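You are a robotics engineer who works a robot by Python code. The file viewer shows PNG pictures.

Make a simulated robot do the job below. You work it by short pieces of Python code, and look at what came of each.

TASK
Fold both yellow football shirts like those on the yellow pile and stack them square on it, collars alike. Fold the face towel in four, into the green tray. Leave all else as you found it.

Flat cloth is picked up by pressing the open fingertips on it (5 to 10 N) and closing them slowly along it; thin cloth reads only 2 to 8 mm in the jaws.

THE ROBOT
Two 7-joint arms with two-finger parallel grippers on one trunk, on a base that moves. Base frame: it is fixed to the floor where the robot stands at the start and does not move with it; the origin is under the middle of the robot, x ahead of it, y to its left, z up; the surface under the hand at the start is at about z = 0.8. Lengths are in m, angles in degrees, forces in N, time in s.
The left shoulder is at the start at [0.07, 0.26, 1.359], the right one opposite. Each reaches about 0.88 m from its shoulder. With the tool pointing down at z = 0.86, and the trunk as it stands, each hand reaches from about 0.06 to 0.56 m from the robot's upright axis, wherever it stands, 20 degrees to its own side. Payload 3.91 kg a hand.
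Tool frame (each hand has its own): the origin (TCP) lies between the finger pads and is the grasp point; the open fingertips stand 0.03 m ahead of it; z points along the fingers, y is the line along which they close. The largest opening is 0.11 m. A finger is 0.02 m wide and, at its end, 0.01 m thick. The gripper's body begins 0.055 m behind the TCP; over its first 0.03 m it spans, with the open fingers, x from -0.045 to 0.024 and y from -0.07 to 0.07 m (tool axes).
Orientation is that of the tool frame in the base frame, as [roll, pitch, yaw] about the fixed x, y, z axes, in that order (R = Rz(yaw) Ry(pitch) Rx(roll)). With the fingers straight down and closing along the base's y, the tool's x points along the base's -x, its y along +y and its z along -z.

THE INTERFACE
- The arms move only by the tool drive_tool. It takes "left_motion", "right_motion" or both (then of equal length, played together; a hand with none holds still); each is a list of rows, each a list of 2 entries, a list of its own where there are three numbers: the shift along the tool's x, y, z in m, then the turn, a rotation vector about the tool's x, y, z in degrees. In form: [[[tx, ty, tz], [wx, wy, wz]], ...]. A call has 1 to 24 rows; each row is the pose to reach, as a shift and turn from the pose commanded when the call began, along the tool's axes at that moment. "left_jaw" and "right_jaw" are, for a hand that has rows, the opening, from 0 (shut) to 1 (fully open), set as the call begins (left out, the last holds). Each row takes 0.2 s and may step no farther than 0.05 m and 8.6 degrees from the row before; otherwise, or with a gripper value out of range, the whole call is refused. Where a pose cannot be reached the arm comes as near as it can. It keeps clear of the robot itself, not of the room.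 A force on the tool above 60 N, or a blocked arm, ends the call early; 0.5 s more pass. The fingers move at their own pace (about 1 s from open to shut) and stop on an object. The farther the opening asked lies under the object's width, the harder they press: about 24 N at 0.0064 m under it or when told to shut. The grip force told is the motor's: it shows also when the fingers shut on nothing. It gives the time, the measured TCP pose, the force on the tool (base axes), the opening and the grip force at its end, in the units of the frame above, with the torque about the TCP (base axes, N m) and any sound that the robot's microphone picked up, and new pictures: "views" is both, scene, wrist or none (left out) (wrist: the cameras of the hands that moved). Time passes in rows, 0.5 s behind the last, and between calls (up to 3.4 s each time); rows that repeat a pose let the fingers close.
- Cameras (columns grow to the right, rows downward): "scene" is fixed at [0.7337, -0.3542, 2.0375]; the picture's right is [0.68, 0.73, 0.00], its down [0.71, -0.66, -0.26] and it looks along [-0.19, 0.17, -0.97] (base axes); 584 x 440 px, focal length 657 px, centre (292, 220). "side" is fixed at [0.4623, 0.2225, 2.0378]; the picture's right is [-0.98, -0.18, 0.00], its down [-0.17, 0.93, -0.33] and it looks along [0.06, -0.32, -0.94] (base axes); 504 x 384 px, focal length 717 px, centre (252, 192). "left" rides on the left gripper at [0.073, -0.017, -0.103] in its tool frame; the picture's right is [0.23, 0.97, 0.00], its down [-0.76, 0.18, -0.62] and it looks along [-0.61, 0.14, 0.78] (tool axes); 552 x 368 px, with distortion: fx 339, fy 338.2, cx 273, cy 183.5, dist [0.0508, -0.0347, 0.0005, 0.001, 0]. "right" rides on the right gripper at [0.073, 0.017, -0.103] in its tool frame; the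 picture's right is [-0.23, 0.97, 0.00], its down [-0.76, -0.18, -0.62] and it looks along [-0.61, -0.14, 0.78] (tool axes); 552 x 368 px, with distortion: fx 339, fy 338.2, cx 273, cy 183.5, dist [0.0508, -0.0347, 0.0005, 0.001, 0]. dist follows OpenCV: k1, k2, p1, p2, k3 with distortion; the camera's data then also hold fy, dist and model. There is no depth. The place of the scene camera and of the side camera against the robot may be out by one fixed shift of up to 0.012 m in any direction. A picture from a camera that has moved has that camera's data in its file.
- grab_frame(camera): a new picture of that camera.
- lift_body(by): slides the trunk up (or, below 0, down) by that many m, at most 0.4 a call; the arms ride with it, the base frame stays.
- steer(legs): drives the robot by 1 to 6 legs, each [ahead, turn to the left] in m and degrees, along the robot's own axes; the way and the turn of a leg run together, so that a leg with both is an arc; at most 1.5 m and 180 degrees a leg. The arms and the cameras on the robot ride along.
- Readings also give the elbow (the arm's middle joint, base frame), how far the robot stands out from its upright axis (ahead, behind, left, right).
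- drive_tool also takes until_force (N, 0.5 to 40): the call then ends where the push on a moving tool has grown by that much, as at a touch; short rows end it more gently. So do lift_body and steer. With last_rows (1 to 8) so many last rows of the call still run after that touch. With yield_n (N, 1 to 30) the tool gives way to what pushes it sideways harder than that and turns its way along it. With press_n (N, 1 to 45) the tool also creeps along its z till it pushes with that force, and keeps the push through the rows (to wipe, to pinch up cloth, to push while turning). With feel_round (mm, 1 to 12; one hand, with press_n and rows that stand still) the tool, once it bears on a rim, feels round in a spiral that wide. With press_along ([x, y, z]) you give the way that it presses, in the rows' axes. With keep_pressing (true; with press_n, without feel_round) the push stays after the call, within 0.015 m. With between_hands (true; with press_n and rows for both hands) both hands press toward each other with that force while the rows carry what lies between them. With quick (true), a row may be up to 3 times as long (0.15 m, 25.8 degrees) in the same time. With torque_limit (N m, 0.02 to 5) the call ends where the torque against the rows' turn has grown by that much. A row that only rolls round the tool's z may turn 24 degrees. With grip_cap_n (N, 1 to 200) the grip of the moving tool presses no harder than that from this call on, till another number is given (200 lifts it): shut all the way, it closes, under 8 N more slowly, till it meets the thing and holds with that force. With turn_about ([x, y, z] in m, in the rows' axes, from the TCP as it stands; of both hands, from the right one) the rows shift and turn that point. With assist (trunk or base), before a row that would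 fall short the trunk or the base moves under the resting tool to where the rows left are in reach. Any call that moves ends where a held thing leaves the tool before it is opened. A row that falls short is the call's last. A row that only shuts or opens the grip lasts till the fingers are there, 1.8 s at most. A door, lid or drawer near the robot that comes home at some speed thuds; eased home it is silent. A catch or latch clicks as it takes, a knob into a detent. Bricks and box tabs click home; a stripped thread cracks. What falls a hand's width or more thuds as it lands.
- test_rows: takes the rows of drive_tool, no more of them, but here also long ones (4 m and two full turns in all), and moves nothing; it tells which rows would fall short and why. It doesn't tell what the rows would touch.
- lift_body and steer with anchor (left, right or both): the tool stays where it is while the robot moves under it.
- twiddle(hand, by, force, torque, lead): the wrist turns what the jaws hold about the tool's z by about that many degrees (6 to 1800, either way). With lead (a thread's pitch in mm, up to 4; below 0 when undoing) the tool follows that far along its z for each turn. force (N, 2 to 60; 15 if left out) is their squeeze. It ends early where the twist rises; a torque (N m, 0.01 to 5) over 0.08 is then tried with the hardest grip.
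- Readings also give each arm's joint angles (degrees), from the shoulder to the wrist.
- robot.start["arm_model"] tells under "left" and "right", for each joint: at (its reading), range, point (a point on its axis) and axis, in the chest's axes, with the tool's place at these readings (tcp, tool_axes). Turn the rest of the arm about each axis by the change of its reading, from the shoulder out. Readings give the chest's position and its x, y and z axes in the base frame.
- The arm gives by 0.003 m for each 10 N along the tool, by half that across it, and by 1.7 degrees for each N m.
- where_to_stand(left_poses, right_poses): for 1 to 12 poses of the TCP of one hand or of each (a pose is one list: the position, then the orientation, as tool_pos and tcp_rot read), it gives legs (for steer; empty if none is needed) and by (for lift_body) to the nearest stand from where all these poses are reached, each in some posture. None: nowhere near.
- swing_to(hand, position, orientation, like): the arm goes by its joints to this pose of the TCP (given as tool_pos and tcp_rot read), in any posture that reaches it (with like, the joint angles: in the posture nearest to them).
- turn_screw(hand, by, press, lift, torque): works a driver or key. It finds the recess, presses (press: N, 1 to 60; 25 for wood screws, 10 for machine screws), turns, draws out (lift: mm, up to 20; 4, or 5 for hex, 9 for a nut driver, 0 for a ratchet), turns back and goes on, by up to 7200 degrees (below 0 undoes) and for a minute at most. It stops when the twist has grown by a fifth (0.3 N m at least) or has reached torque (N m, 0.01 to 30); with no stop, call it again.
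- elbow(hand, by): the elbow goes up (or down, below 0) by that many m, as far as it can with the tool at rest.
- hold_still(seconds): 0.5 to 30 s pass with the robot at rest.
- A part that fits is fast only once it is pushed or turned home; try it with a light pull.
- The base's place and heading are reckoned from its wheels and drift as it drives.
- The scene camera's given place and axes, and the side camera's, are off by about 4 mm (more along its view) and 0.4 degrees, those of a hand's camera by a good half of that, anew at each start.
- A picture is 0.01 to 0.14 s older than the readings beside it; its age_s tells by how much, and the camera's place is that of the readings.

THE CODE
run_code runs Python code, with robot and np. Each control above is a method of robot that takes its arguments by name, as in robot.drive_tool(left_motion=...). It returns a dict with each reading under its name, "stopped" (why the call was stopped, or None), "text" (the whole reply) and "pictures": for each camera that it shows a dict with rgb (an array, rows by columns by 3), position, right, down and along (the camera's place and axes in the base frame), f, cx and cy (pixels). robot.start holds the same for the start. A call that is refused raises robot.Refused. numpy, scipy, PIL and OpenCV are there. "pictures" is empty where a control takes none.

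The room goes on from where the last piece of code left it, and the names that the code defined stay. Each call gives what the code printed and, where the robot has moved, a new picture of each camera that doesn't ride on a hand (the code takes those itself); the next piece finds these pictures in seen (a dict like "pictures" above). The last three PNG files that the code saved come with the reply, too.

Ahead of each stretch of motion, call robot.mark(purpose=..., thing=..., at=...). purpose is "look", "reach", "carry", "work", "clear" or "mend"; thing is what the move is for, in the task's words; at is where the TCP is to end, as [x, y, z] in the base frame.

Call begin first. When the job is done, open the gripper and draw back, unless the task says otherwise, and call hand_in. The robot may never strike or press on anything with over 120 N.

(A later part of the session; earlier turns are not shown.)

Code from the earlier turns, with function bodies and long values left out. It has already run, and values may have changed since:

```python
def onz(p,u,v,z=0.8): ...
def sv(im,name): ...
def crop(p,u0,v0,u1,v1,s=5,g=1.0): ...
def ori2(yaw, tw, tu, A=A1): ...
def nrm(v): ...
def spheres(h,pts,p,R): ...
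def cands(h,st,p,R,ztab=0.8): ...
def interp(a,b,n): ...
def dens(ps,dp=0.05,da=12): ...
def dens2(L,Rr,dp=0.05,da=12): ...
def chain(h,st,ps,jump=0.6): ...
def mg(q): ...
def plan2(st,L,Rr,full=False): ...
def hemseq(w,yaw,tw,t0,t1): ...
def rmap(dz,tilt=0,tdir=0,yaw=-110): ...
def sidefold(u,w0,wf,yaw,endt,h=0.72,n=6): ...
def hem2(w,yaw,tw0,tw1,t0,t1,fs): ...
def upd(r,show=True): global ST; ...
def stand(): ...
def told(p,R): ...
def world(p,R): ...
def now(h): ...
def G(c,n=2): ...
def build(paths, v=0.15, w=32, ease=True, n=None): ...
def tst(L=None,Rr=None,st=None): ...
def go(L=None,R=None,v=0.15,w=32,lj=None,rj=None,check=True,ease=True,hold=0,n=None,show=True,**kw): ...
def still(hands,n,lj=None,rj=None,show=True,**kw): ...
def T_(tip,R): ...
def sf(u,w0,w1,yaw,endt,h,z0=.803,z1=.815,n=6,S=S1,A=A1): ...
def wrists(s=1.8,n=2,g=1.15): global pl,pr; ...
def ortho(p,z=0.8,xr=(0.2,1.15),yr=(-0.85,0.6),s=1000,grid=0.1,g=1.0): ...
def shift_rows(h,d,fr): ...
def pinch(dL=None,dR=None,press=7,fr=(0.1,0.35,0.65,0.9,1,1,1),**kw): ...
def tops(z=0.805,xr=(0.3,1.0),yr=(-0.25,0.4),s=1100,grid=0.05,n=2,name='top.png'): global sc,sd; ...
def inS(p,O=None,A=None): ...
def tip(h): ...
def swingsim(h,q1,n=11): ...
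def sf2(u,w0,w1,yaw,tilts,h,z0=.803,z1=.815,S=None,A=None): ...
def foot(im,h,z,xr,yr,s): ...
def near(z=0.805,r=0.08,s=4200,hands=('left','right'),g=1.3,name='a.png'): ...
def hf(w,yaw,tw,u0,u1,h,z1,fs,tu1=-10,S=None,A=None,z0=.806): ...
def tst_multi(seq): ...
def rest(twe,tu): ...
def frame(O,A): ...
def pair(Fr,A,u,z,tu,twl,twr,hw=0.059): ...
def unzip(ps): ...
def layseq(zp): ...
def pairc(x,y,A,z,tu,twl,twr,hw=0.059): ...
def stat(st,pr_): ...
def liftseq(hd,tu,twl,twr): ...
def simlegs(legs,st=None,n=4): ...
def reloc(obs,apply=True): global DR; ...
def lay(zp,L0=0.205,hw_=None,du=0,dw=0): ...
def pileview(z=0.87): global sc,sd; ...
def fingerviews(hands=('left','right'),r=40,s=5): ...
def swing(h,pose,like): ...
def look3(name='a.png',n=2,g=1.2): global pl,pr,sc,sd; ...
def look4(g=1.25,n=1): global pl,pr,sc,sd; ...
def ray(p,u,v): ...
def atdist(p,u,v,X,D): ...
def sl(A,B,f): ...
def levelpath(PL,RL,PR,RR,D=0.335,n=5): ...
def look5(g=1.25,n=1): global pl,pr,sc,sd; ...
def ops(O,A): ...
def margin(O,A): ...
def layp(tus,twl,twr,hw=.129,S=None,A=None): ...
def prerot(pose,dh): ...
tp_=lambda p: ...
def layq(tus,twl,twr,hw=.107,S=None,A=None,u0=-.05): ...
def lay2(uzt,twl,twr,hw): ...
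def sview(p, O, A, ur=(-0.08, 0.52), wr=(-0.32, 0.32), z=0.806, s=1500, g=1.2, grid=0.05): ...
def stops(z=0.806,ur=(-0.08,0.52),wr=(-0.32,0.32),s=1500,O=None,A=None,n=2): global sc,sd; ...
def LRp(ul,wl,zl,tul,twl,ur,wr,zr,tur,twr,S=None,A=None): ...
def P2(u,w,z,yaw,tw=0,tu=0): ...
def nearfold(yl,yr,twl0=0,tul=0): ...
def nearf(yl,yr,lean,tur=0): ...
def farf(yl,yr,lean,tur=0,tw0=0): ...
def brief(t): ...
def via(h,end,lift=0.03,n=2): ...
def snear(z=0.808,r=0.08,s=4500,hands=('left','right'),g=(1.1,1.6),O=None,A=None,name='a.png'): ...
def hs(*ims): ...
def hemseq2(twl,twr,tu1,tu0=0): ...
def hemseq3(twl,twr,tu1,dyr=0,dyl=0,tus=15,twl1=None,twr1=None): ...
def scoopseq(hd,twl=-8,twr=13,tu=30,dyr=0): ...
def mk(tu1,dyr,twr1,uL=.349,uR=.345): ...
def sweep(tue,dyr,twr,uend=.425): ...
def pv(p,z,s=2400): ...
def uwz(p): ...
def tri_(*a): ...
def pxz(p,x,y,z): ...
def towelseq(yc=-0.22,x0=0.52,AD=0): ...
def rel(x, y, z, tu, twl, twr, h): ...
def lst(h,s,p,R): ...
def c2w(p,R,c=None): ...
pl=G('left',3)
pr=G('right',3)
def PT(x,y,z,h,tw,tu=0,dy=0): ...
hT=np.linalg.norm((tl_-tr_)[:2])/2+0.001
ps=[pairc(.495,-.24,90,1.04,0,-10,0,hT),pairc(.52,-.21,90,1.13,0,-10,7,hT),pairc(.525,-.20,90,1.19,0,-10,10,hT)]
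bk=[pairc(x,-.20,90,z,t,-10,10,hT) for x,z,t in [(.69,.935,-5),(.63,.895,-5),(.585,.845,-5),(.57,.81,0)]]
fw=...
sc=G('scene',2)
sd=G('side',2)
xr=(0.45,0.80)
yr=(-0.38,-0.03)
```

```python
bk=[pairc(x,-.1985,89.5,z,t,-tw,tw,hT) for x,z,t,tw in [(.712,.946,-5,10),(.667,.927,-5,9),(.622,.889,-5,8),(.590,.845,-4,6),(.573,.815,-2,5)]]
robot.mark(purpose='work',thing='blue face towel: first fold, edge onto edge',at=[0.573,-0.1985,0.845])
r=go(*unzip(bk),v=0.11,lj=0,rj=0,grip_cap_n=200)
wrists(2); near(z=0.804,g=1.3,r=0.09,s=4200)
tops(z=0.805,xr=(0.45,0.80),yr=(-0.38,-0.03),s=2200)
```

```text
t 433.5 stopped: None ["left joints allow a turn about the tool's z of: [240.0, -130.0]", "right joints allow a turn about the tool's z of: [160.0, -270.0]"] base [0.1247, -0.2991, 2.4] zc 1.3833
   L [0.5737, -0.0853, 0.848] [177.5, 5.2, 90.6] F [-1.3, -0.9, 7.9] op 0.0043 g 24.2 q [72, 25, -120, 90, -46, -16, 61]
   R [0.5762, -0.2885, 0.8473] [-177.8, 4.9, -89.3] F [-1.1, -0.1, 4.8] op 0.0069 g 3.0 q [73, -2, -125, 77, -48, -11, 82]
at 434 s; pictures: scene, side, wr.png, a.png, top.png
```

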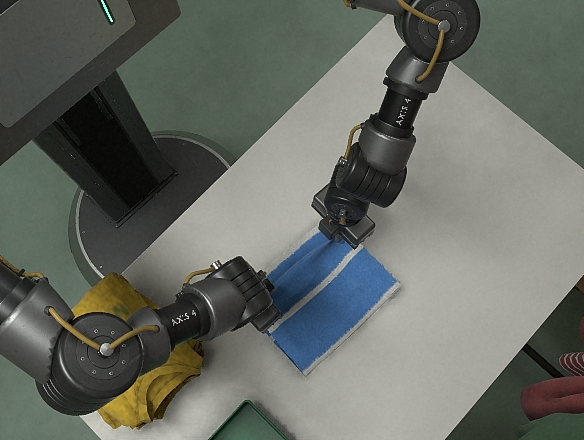

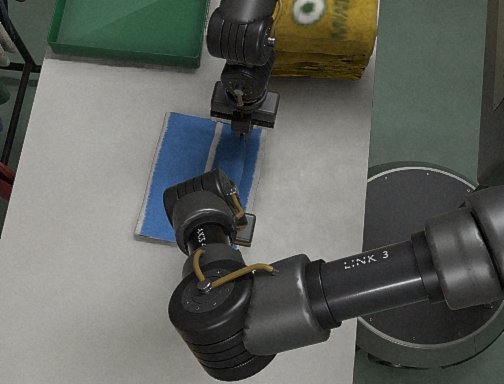

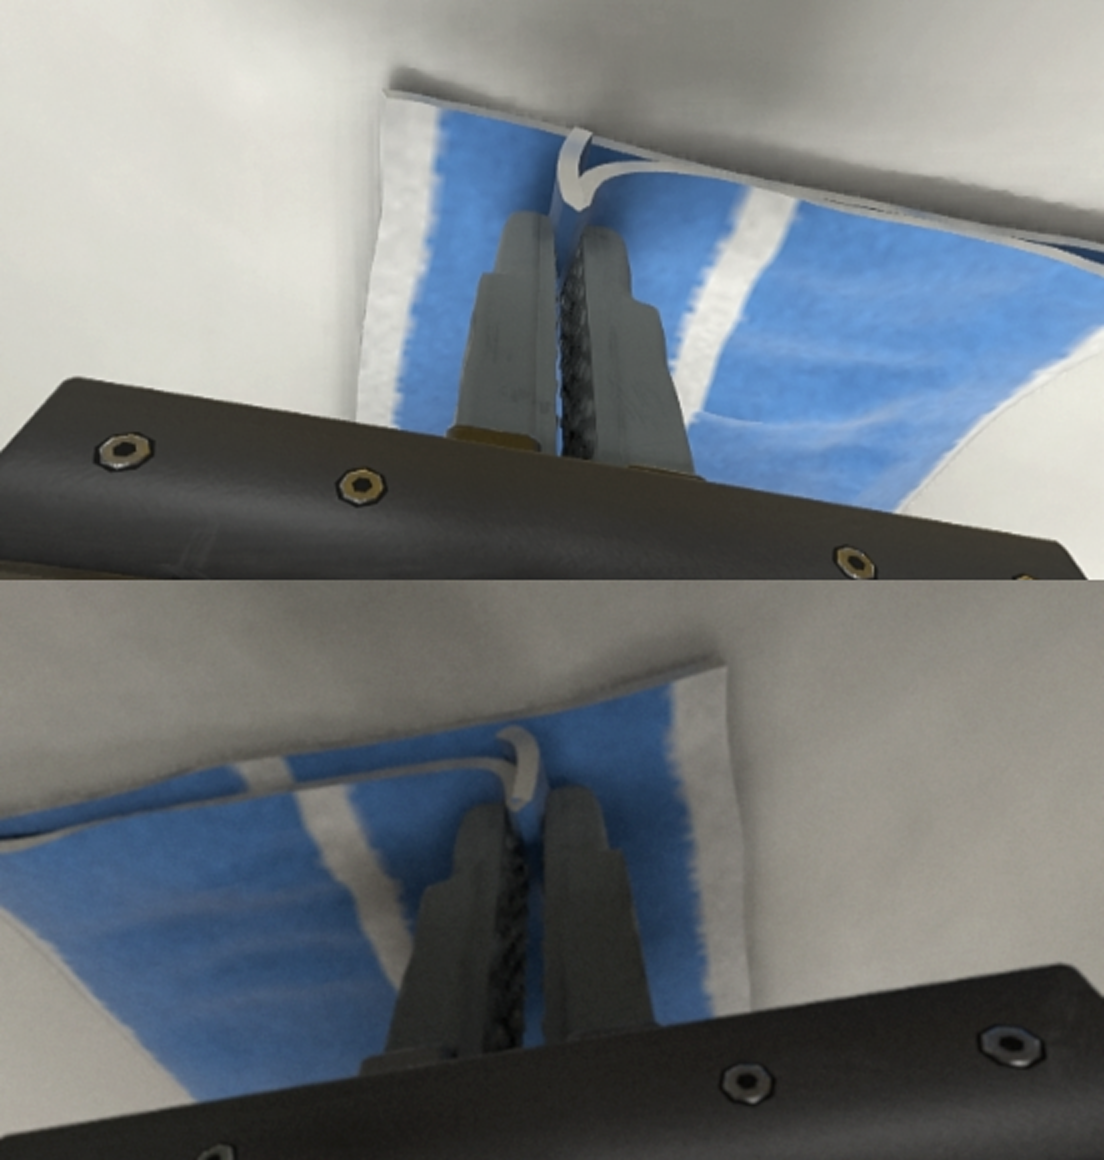

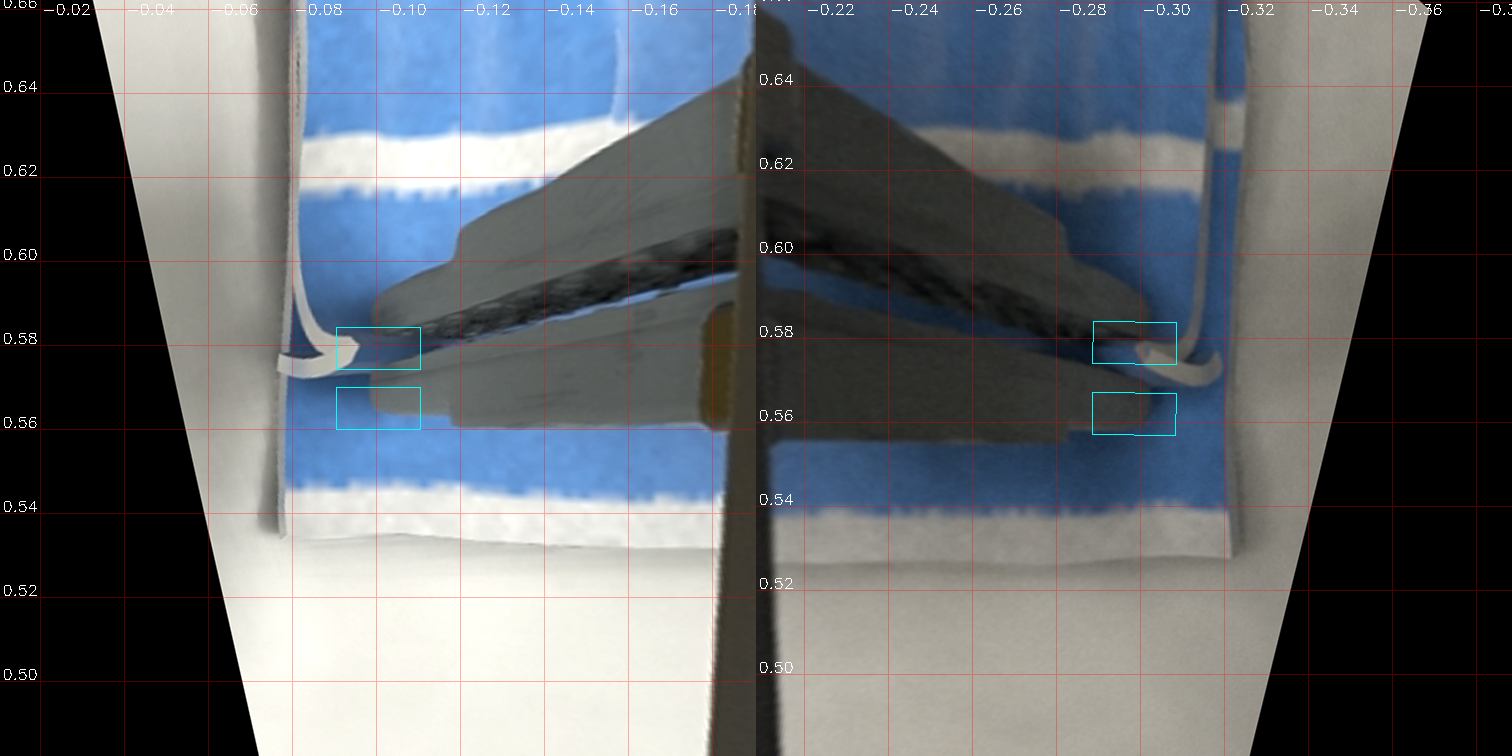

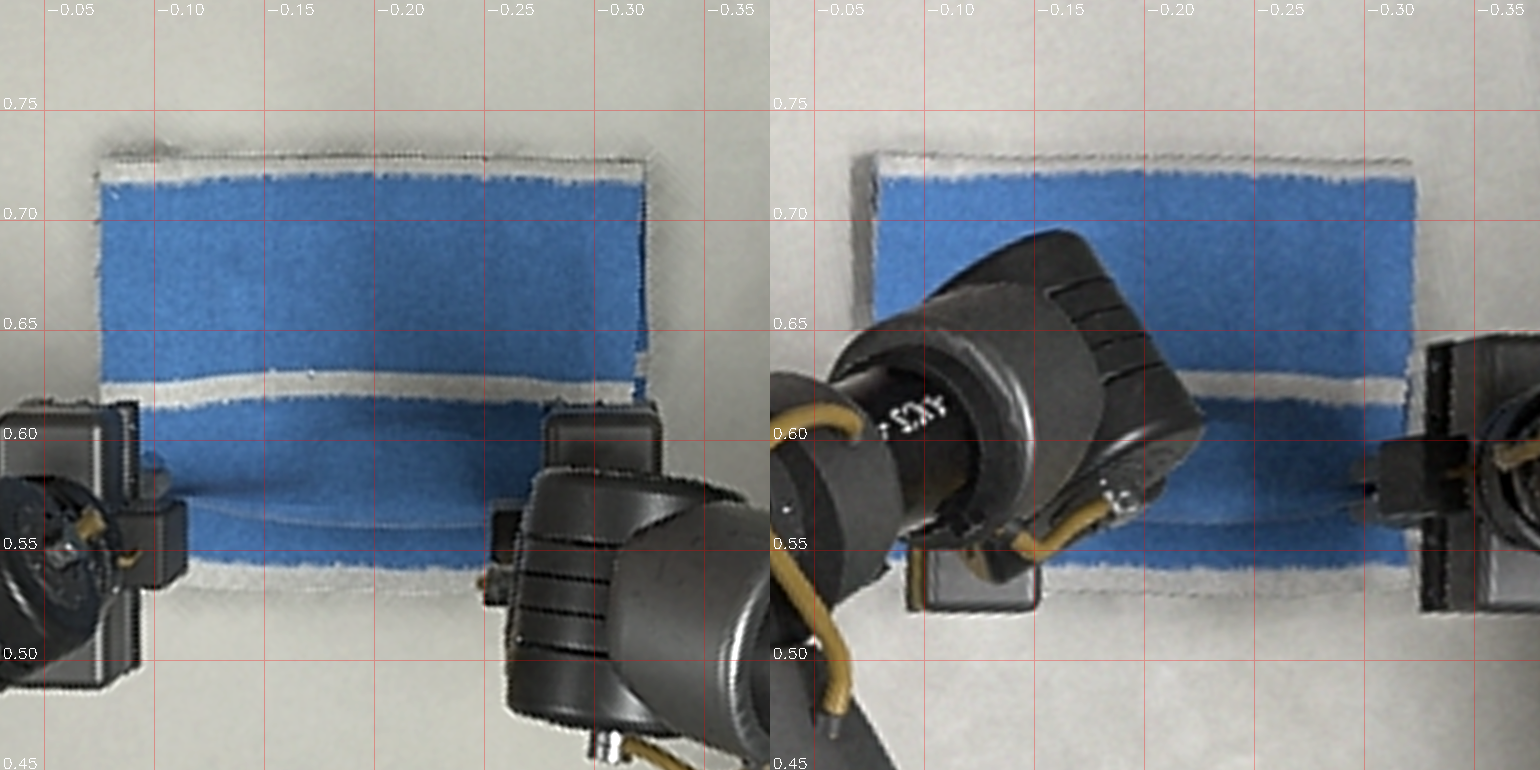

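```python
robot.mark(purpose='mend',thing='blue face towel: free the curled-under edge',at=[0.57,-0.20,0.866])
ps=[pairc(x,-.2005,89.5,z,t,-5,5,hT) for x,z,t in [(.572,.828,2),(.565,.837,8)]]
r=go(*unzip(ps),v=0.06,lj=0,rj=0,grip_cap_n=200)
wrists(2)
tops(z=0.805,xr=(0.45,0.80),yr=(-0.38,-0.03),s=2200)
```

```text
t 435.0 stopped: None ["left joints allow a turn about the tool's z of: [240.0, -120.0]", "right joints allow a turn about the tool's z of: [120.0, -260.0]"] base [0.1247, -0.2991, 2.4] zc 1.383
   L [0.5748, -0.0838, 0.864] [-171.6, 5.0, 91.6] F [0.1, -0.4, -0.3] op 0.0043 g 24.2 q [74, 22, -119, 84, -54, -2, 61]
   R [0.5765, -0.2905, 0.8647] [171.7, 5.1, -89.9] F [-0.6, 0.2, -0.7] op 0.0066 g 2.8 q [74, -2, -122, 72, -52, 3, 79]
at 435 s; pictures: scene, side, wr.png, top.png
```

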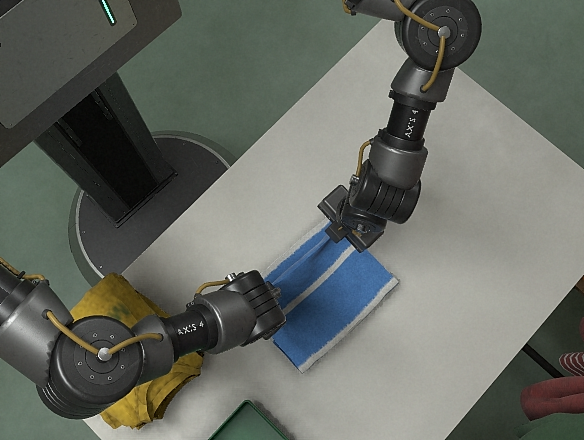

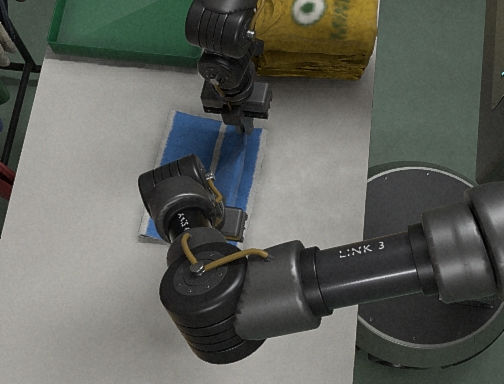

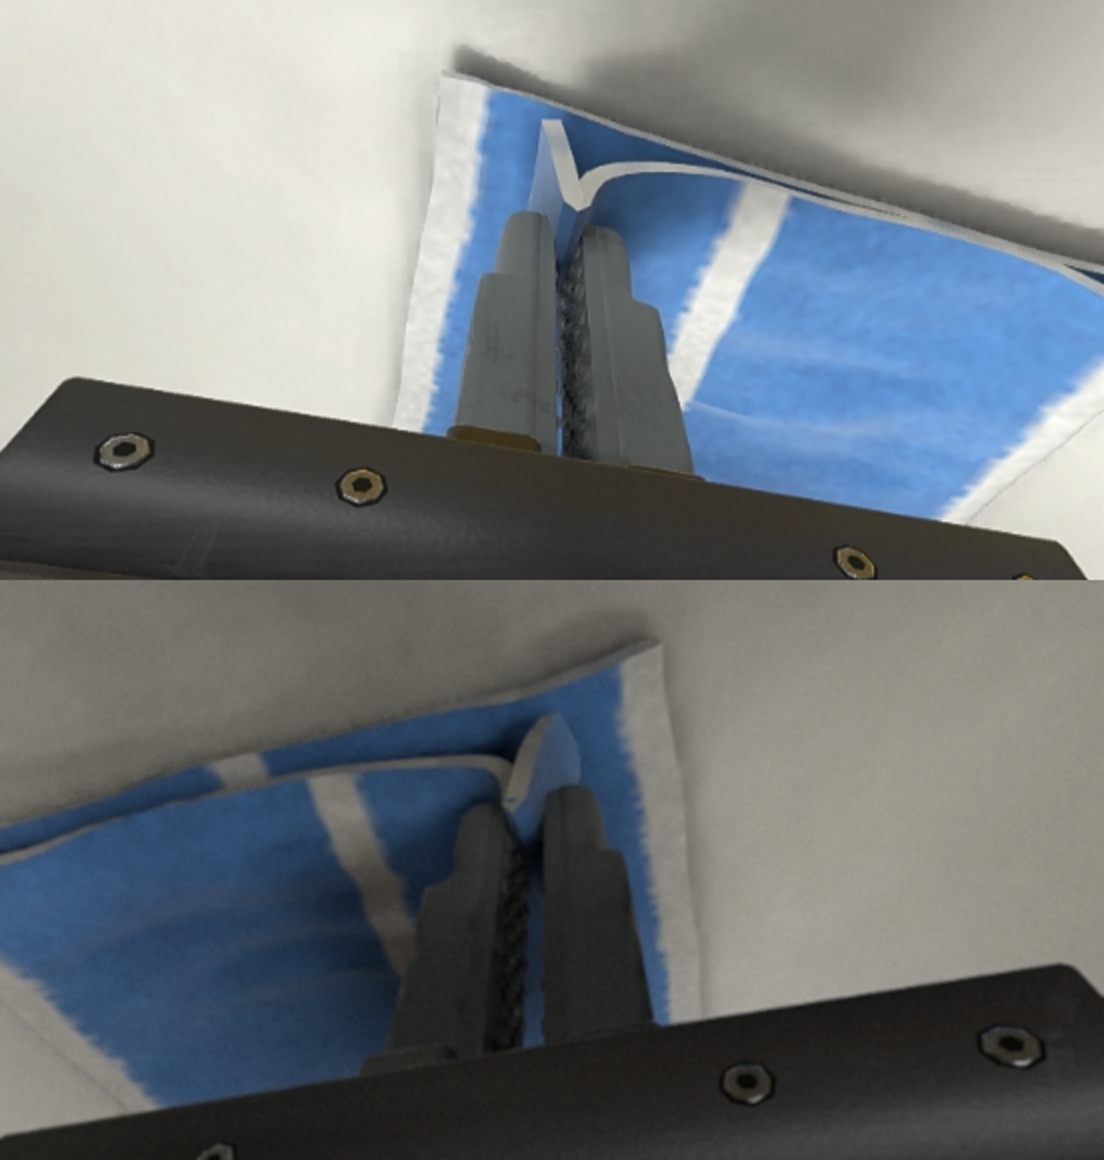

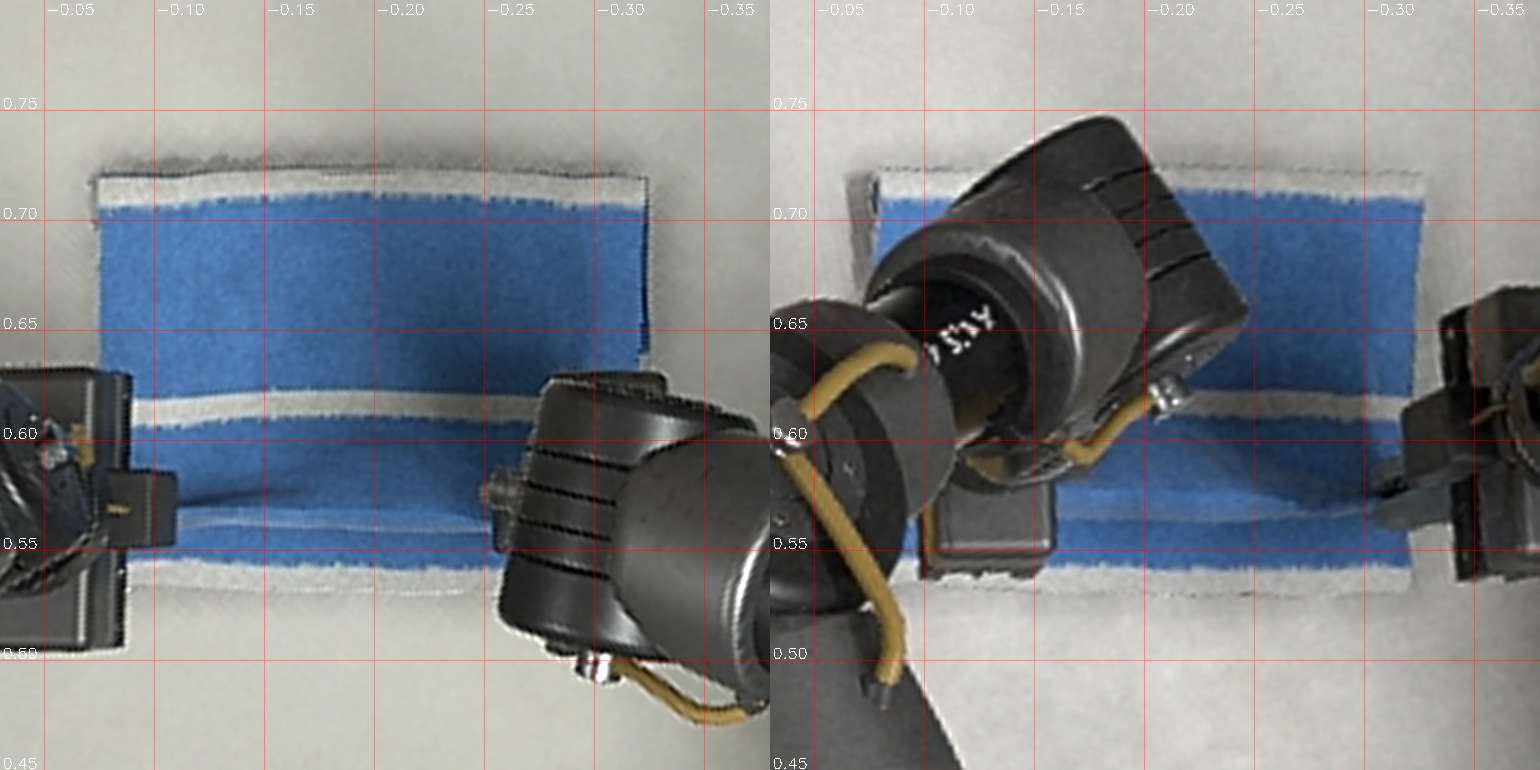

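```python
ps=[pairc(x,-.2005,89.5,z,t,-5,5,hT+.0005) for x,z,t in [(.576,.855,8)]]
r=go(*unzip(ps),v=0.06,lj=0,rj=0,grip_cap_n=200)
wrists(2)
tops(z=0.805,xr=(0.45,0.80),yr=(-0.38,-0.03),s=2200)
```

```text
t 436.4 stopped: None ["left joints allow a turn about the tool's z of: [240.0, -120.0]", "right joints allow a turn about the tool's z of: [110.0, -270.0]"] base [0.1247, -0.2991, 2.4] zc 1.383
   L [0.5838, -0.0852, 0.8849] [-171.6, 4.7, 91.2] F [0.2, -0.3, -0.2] op 0.0043 g 24.5 q [76, 22, -118, 85, -56, -1, 61]
   R [0.5863, -0.2909, 0.8843] [172.2, 4.8, -89.9] F [-0.1, 0.1, -0.5] op 0.0066 g 3.2 q [76, -2, -121, 74, -54, 3, 80]
at 436 s; pictures: scene, side, wr.png, top.png
```

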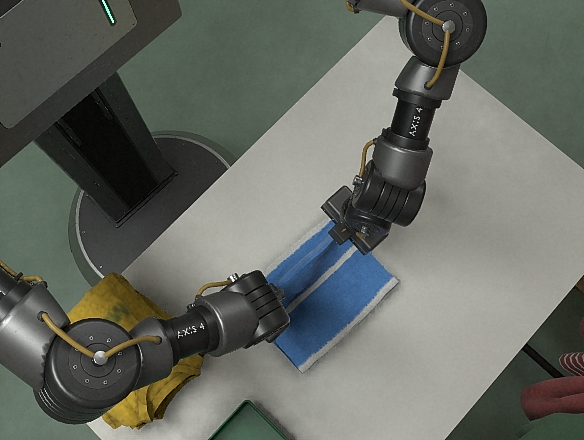

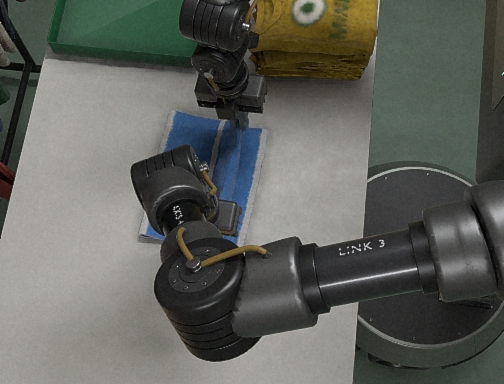

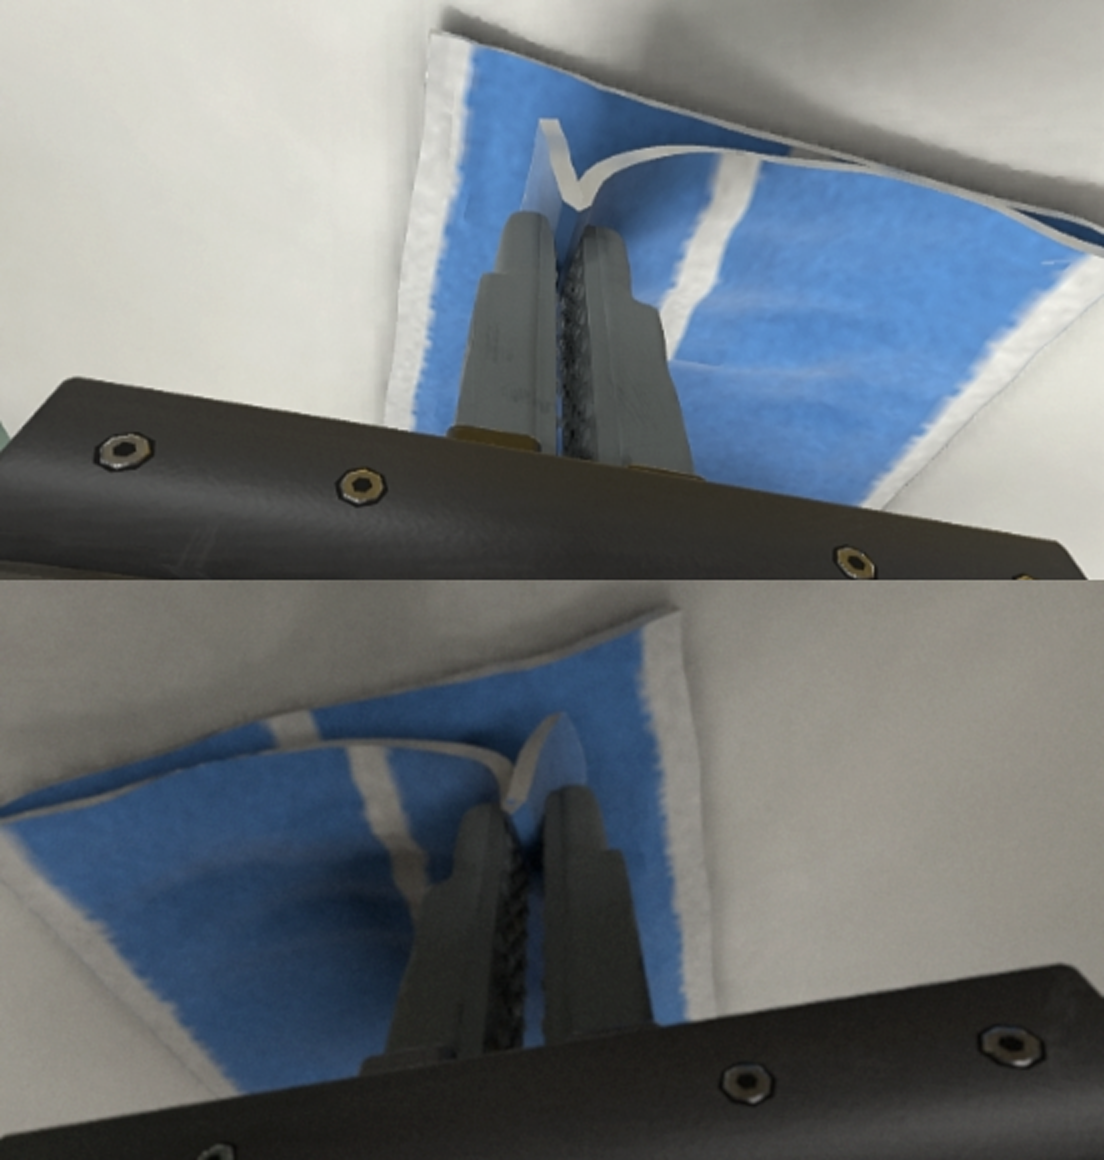

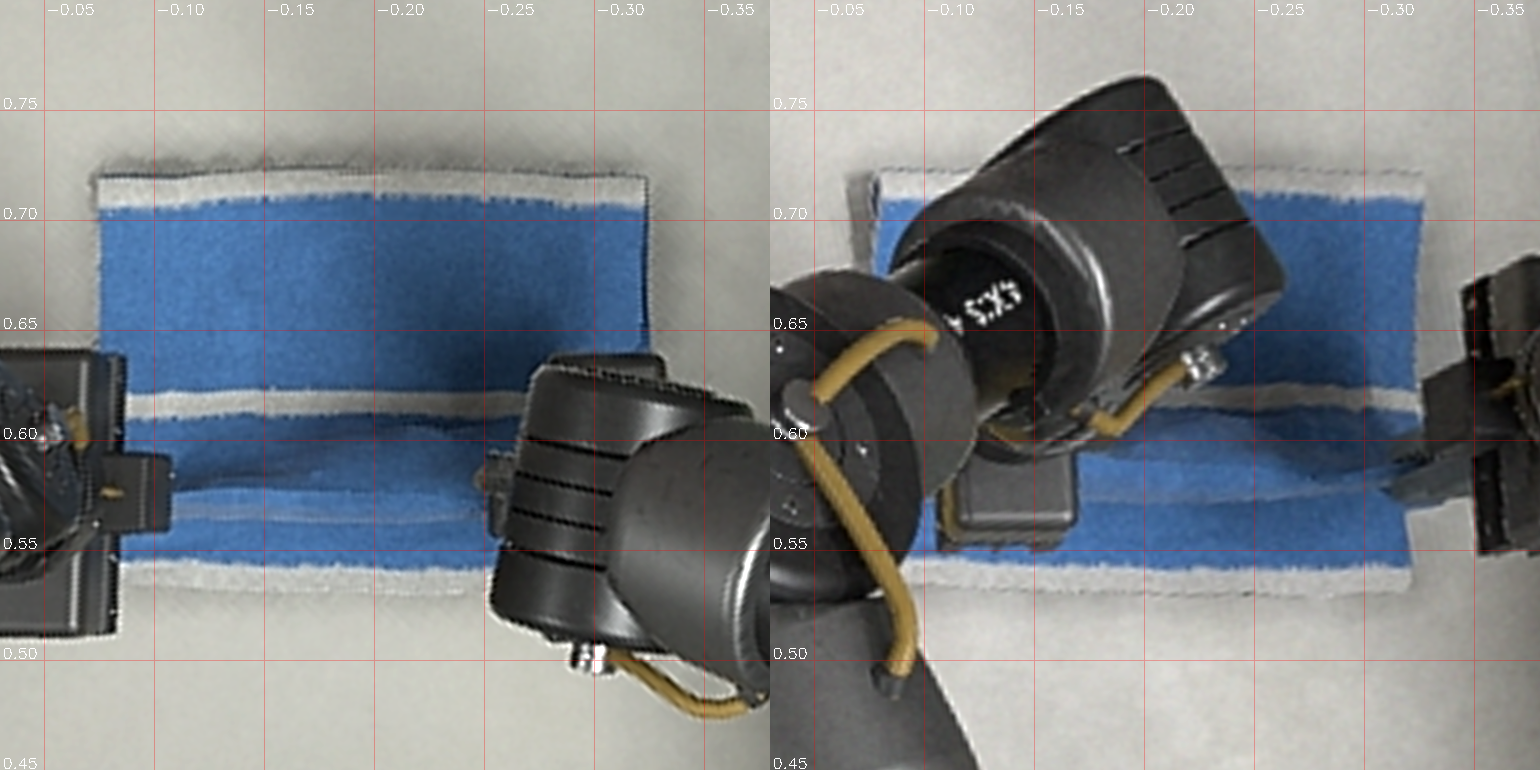

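```python
ps=[pairc(.574,-.2005,89.5,.846,30,-5,5,hT+.0005)]
ps2=[pairc(.570,-.2005,89.5,.848,30,-5,5,hT+.0005),pairc(.566,-.2005,89.5,.856,28,-5,5,hT+.0005),pairc(.565,-.2005,89.5,.89,20,-5,5,hT)]
txt=tst(*unzip(ps+ps2)); print(txt)
if txt.startswith('every'):
    robot.mark(purpose='work',thing='blue face towel: first fold, edge onto edge',at=[0.589,-0.20,0.872])
    r=go(*unzip(ps),v=0.06,w=30,lj=0,rj=0,grip_cap_n=200)
    wrists(2); import shutil; shutil.copy('wr.png','a.png')
    robot.mark(purpose='clear',thing='blue face towel: let go of the edge',at=[0.575,-0.20,0.918])
    r=go(*unzip(ps2),v=0.05,w=20,lj=0.42,rj=0.42)
    wrists(2)
    tops(z=0.805,xr=(0.45,0.80),yr=(-0.38,-0.03),s=2200)
```

```text
every row is in reach
t 438.0 stopped: None ["left joints allow a turn about the tool's z of: [230.0, -140.0]", "right joints allow a turn about the tool's z of: [80.0, -250.0]"] base [0.1247, -0.2991, 2.4] zc 1.3831
   L [0.5933, -0.0847, 0.8718] [-150.1, 4.4, 93.1] F [0.5, -0.1, 0.1] op 0.0043 g 24.0 q [73, 7, -127, 49, -67, 35, 44]
   R [0.5942, -0.2905, 0.8721] [150.1, 4.5, -91.8] F [-1.2, 0.3, -0.5] op 0.0066 g 2.0 q [70, -16, -137, 34, -59, 49, 62]
t 440.1 stopped: None ["left joints allow a turn about the tool's z of: [240.0, -120.0]", "right joints allow a turn about the tool's z of: [110.0, -260.0]"] base [0.1247, -0.2991, 2.4] zc 1.3829
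   L [0.5784, -0.0848, 0.918] [-159.9, 4.5, 92.2] F [0.2, -0.3, 0.1] op 0.0462 g 0.0 q [79, 20, -117, 80, -64, 15, 59]
   R [0.5823, -0.2901, 0.9182] [159.5, 4.5, -91.1] F [-0.7, 0.1, -0.6] op 0.0465 g 0.1 q [77, -3, -116, 66, -63, 19, 74]
at 440 s; pictures: scene, side, a.png, wr.png, top.png
```

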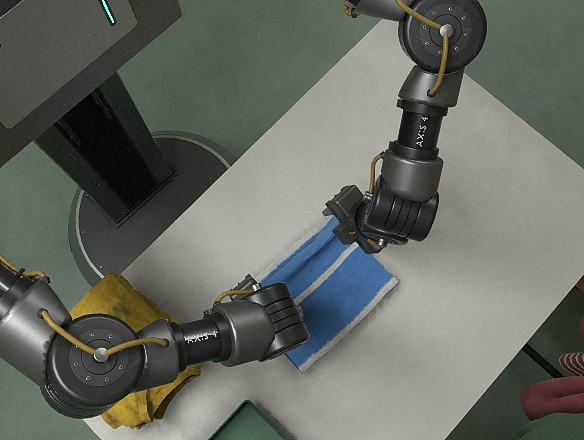

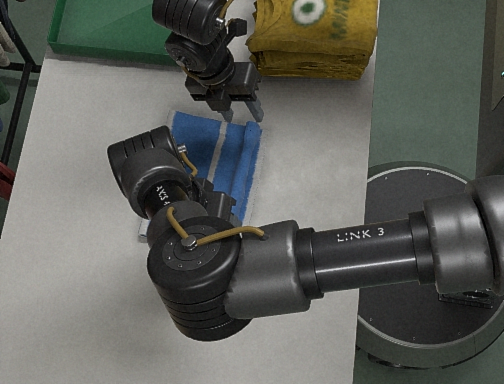

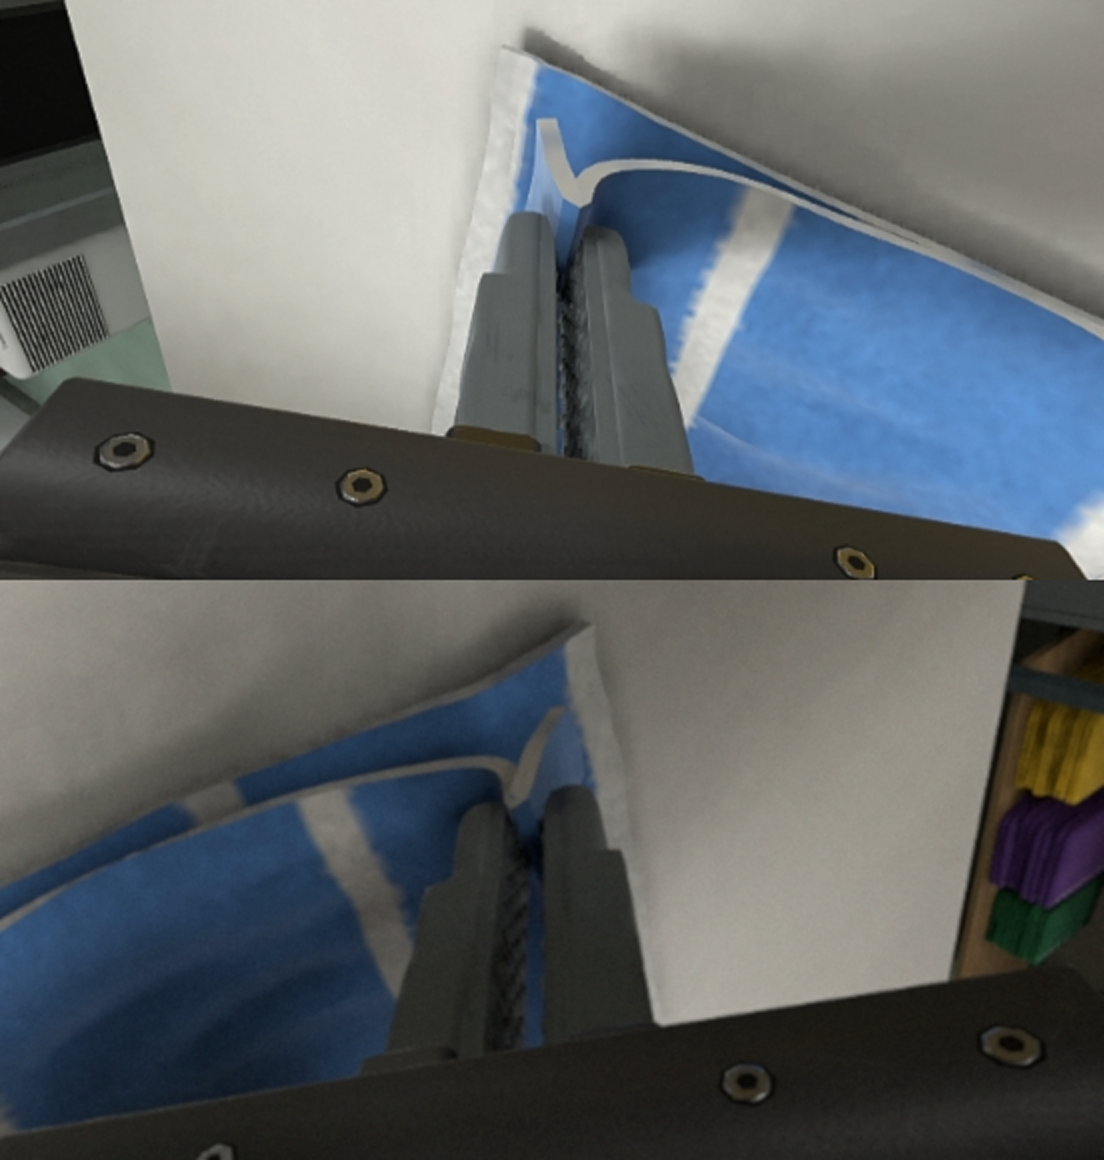

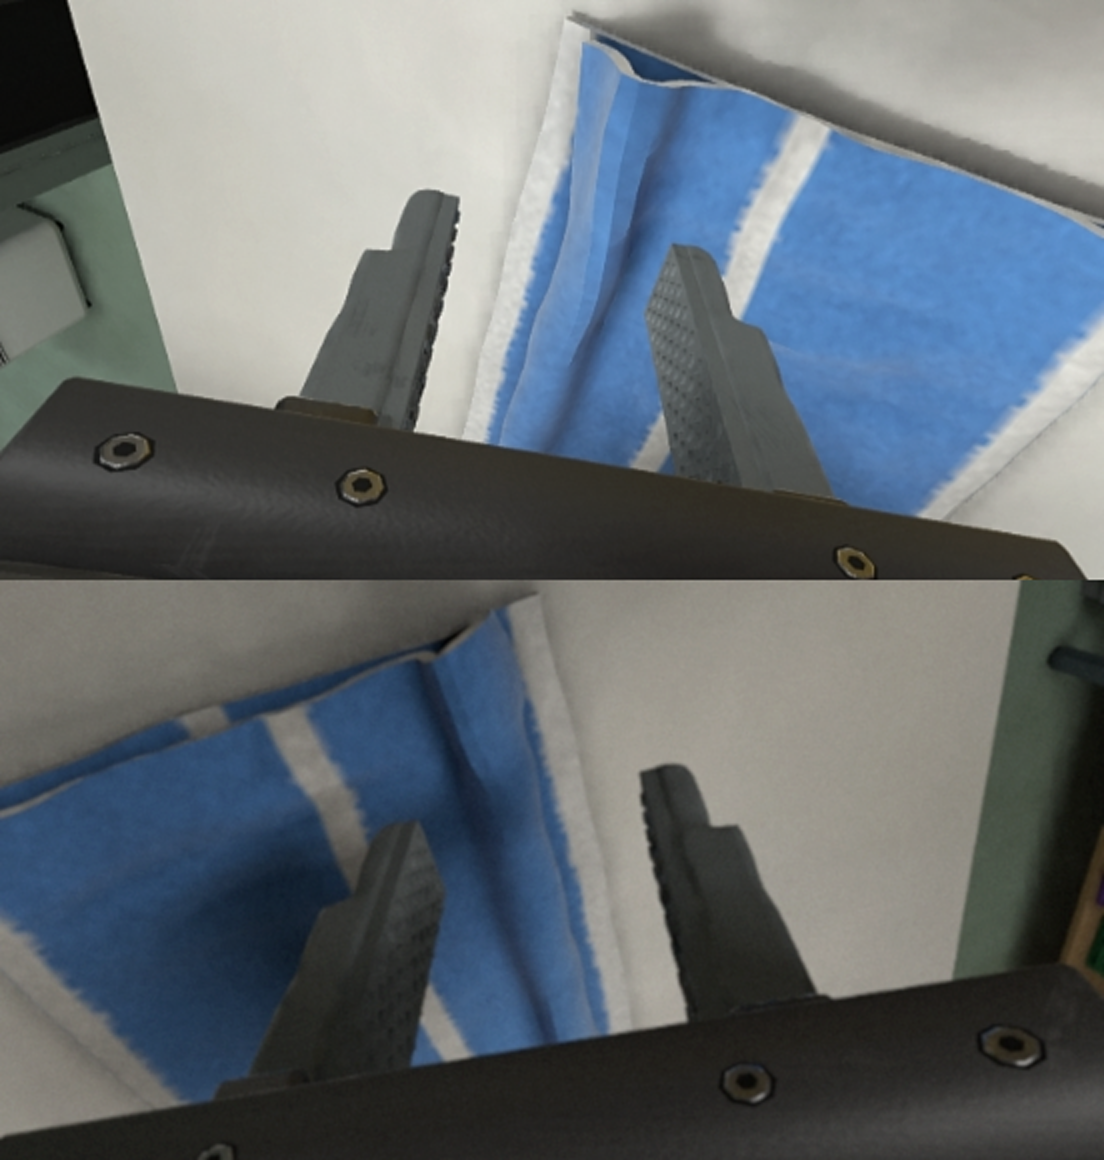

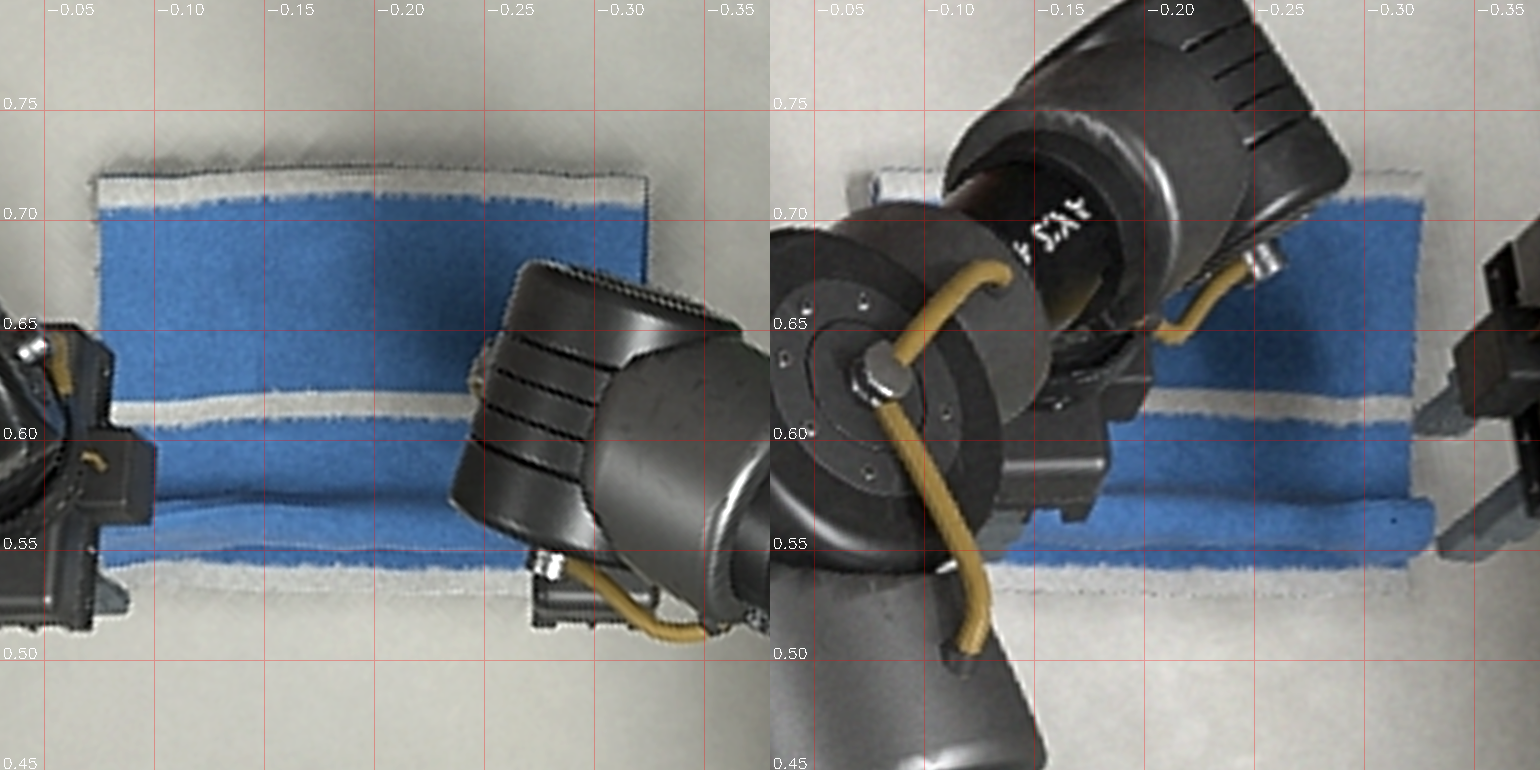

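```python
def Dseq(twl,twr,AD=0,hwD=.0575,xm=.639,ym=-.199,dyl=0,dyr=0):
    def pp(x,y,A,z,tu,a,b,h=hwD,f=1):
        Fr_=frame([x,y],A); return T_(Fr_(0,h,z),ori2(A+180+dyl*f,a,tu,A)),T_(Fr_(0,-h,z),ori2(A+dyr*f,b,tu,A))
    return [pp(.60,ym,50,.91,5,-10,10,.078,.5),pp(xm,ym,AD,.86,0,twl,twr),pp(xm,ym,AD,.80,0,twl,twr),pp(xm,ym,AD+3,.90,0,twl,twr),pp(xm,ym-.02,45,.965,0,-10,10,f=.5),pp(.65,-.29,90,.975,-15,-11,11,f=0)]
for twl,twr in [(-10,10),(-5,13),(0,18),(5,22)]:
    for dz in (0,-.07):
        c=stand(); s=(c[0],c[1],c[2],c[3]+dz)
        print(twl,twr,dz,brief(tst_multi([(s,*q) for q in Dseq(twl,twr)])),int(stat(s,[told(*a) for a in Dseq(twl,twr)[2]])))
AT=94.0; TF=frame([.8405,-.532],AT)
def Eseq(du=0,dw=0):
    F_=frame(TF(du,dw,0)[:2],AT)
    return [pair(F_,AT,u,z,t,-11,11,.0575) for u,z,t in [(.05,.975,-15),(-.085,.96,-25),(-.09,.925,-30),(-.04,.90,-33),(.02,.86,-35),(.047,.825,-35),(.09,.88,-30)]]
for s in [(.22,-.36,-15),(.23,-.42,-8),(.23,-.48,0),(.23,-.57,4)]:
    for zc in (1.383,1.31):
        print(s,zc,[int(stat((*s,zc),q)) for q in Eseq()])
```

```text
-10 10 0 left : row 3, 4 (row 3: the arm would meet the other arm 0.051/0.0 |  right : row 3 (row 3: the arm would meet the other arm 0.041/0.0 -1
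-10 10 -0.07 right : row 4 (row 4: joint 5, 7 at its end  0.034/1.0 8
-5 13 0 OK 11
-5 13 -0.07 right : row 2, 4 (row 2: joint 5, 7 at its end  0.007/5.0 10
0 18 0 OK 14
0 18 -0.07 right : row 2, 4, 5 (row 2: joint 5, 7 at its end  0.013/9.0 13
5 22 0 OK 15
5 22 -0.07 right : row 2, 3, 4, 5 (row 2: joint 5, 7 at its end  0.017/11.0 15
(0.22, -0.36, -15) 1.383 [27, 20, 21, 33, 33, 33, 32]
(0.22, -0.36, -15) 1.31 [27, 25, 27, 29, 32, 34, 22]
(0.23, -0.42, -8) 1.383 [27, 29, 30, 33, 35, 34, 33]
(0.23, -0.42, -8) 1.31 [28, 28, 29, 30, 33, 35, 23]
(0.23, -0.48, 0) 1.383 [28, 26, 27, 31, 34, 34, 34]
(0.23, -0.48, 0) 1.31 [27, 26, 28, 31, 34, 35, 25]
(0.23, -0.57, 4) 1.383 [30, 32, 33, 38, 41, 42, 41]
(0.23, -0.57, 4) 1.31 [29, 32, 34, 38, 40, 44, 29]
at 440 s; pictures: scene, side
```

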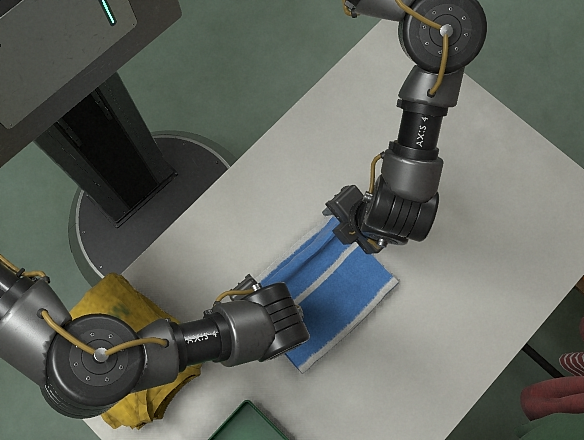

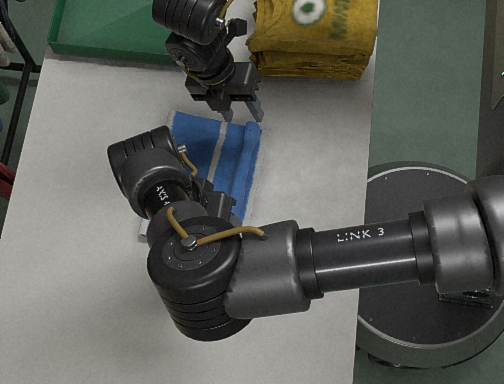

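```python
twlD,twrD=-4,14
D_=Dseq(twlD,twrD,AD=-0.5,hwD=.0585,xm=.6385)
txt=tst(*unzip(D_)); print(txt)
if txt.startswith('every'):
    robot.mark(purpose='reach',thing='blue face towel: its middle line',at=[0.64,-0.199,0.836])
    r=go(*unzip(D_[:2]),v=0.16,w=38,lj=0.40,rj=0.40)
    wrists(2); near(z=0.807,g=1.3,r=0.10,s=4200)
    tops(z=0.807,xr=(0.45,0.80),yr=(-0.38,-0.03),s=2200)
```

```text
every row is in reach
t 443.5 stopped: None ["left joints allow a turn about the tool's z of: [150.0, -300.0]", "right joints allow a turn about the tool's z of: [40.0, -360.0]"] base [0.1247, -0.2991, 2.4] zc 1.3828
   L [0.7041, -0.184, 0.89] [179.7, 3.8, 0.7] F [0.2, -0.2, -0.3] op 0.0432 g 0.0 q [77, -5, -127, 44, -56, 18, -34]
   R [0.5775, -0.1867, 0.8891] [-179.9, 14.1, -179.6] F [0.4, 0.3, 0.0] op 0.0436 g 0.0 q [63, -14, -102, 64, -72, -35, 169]
at 444 s; pictures: scene, side, wr.png, a.png, top.png
```

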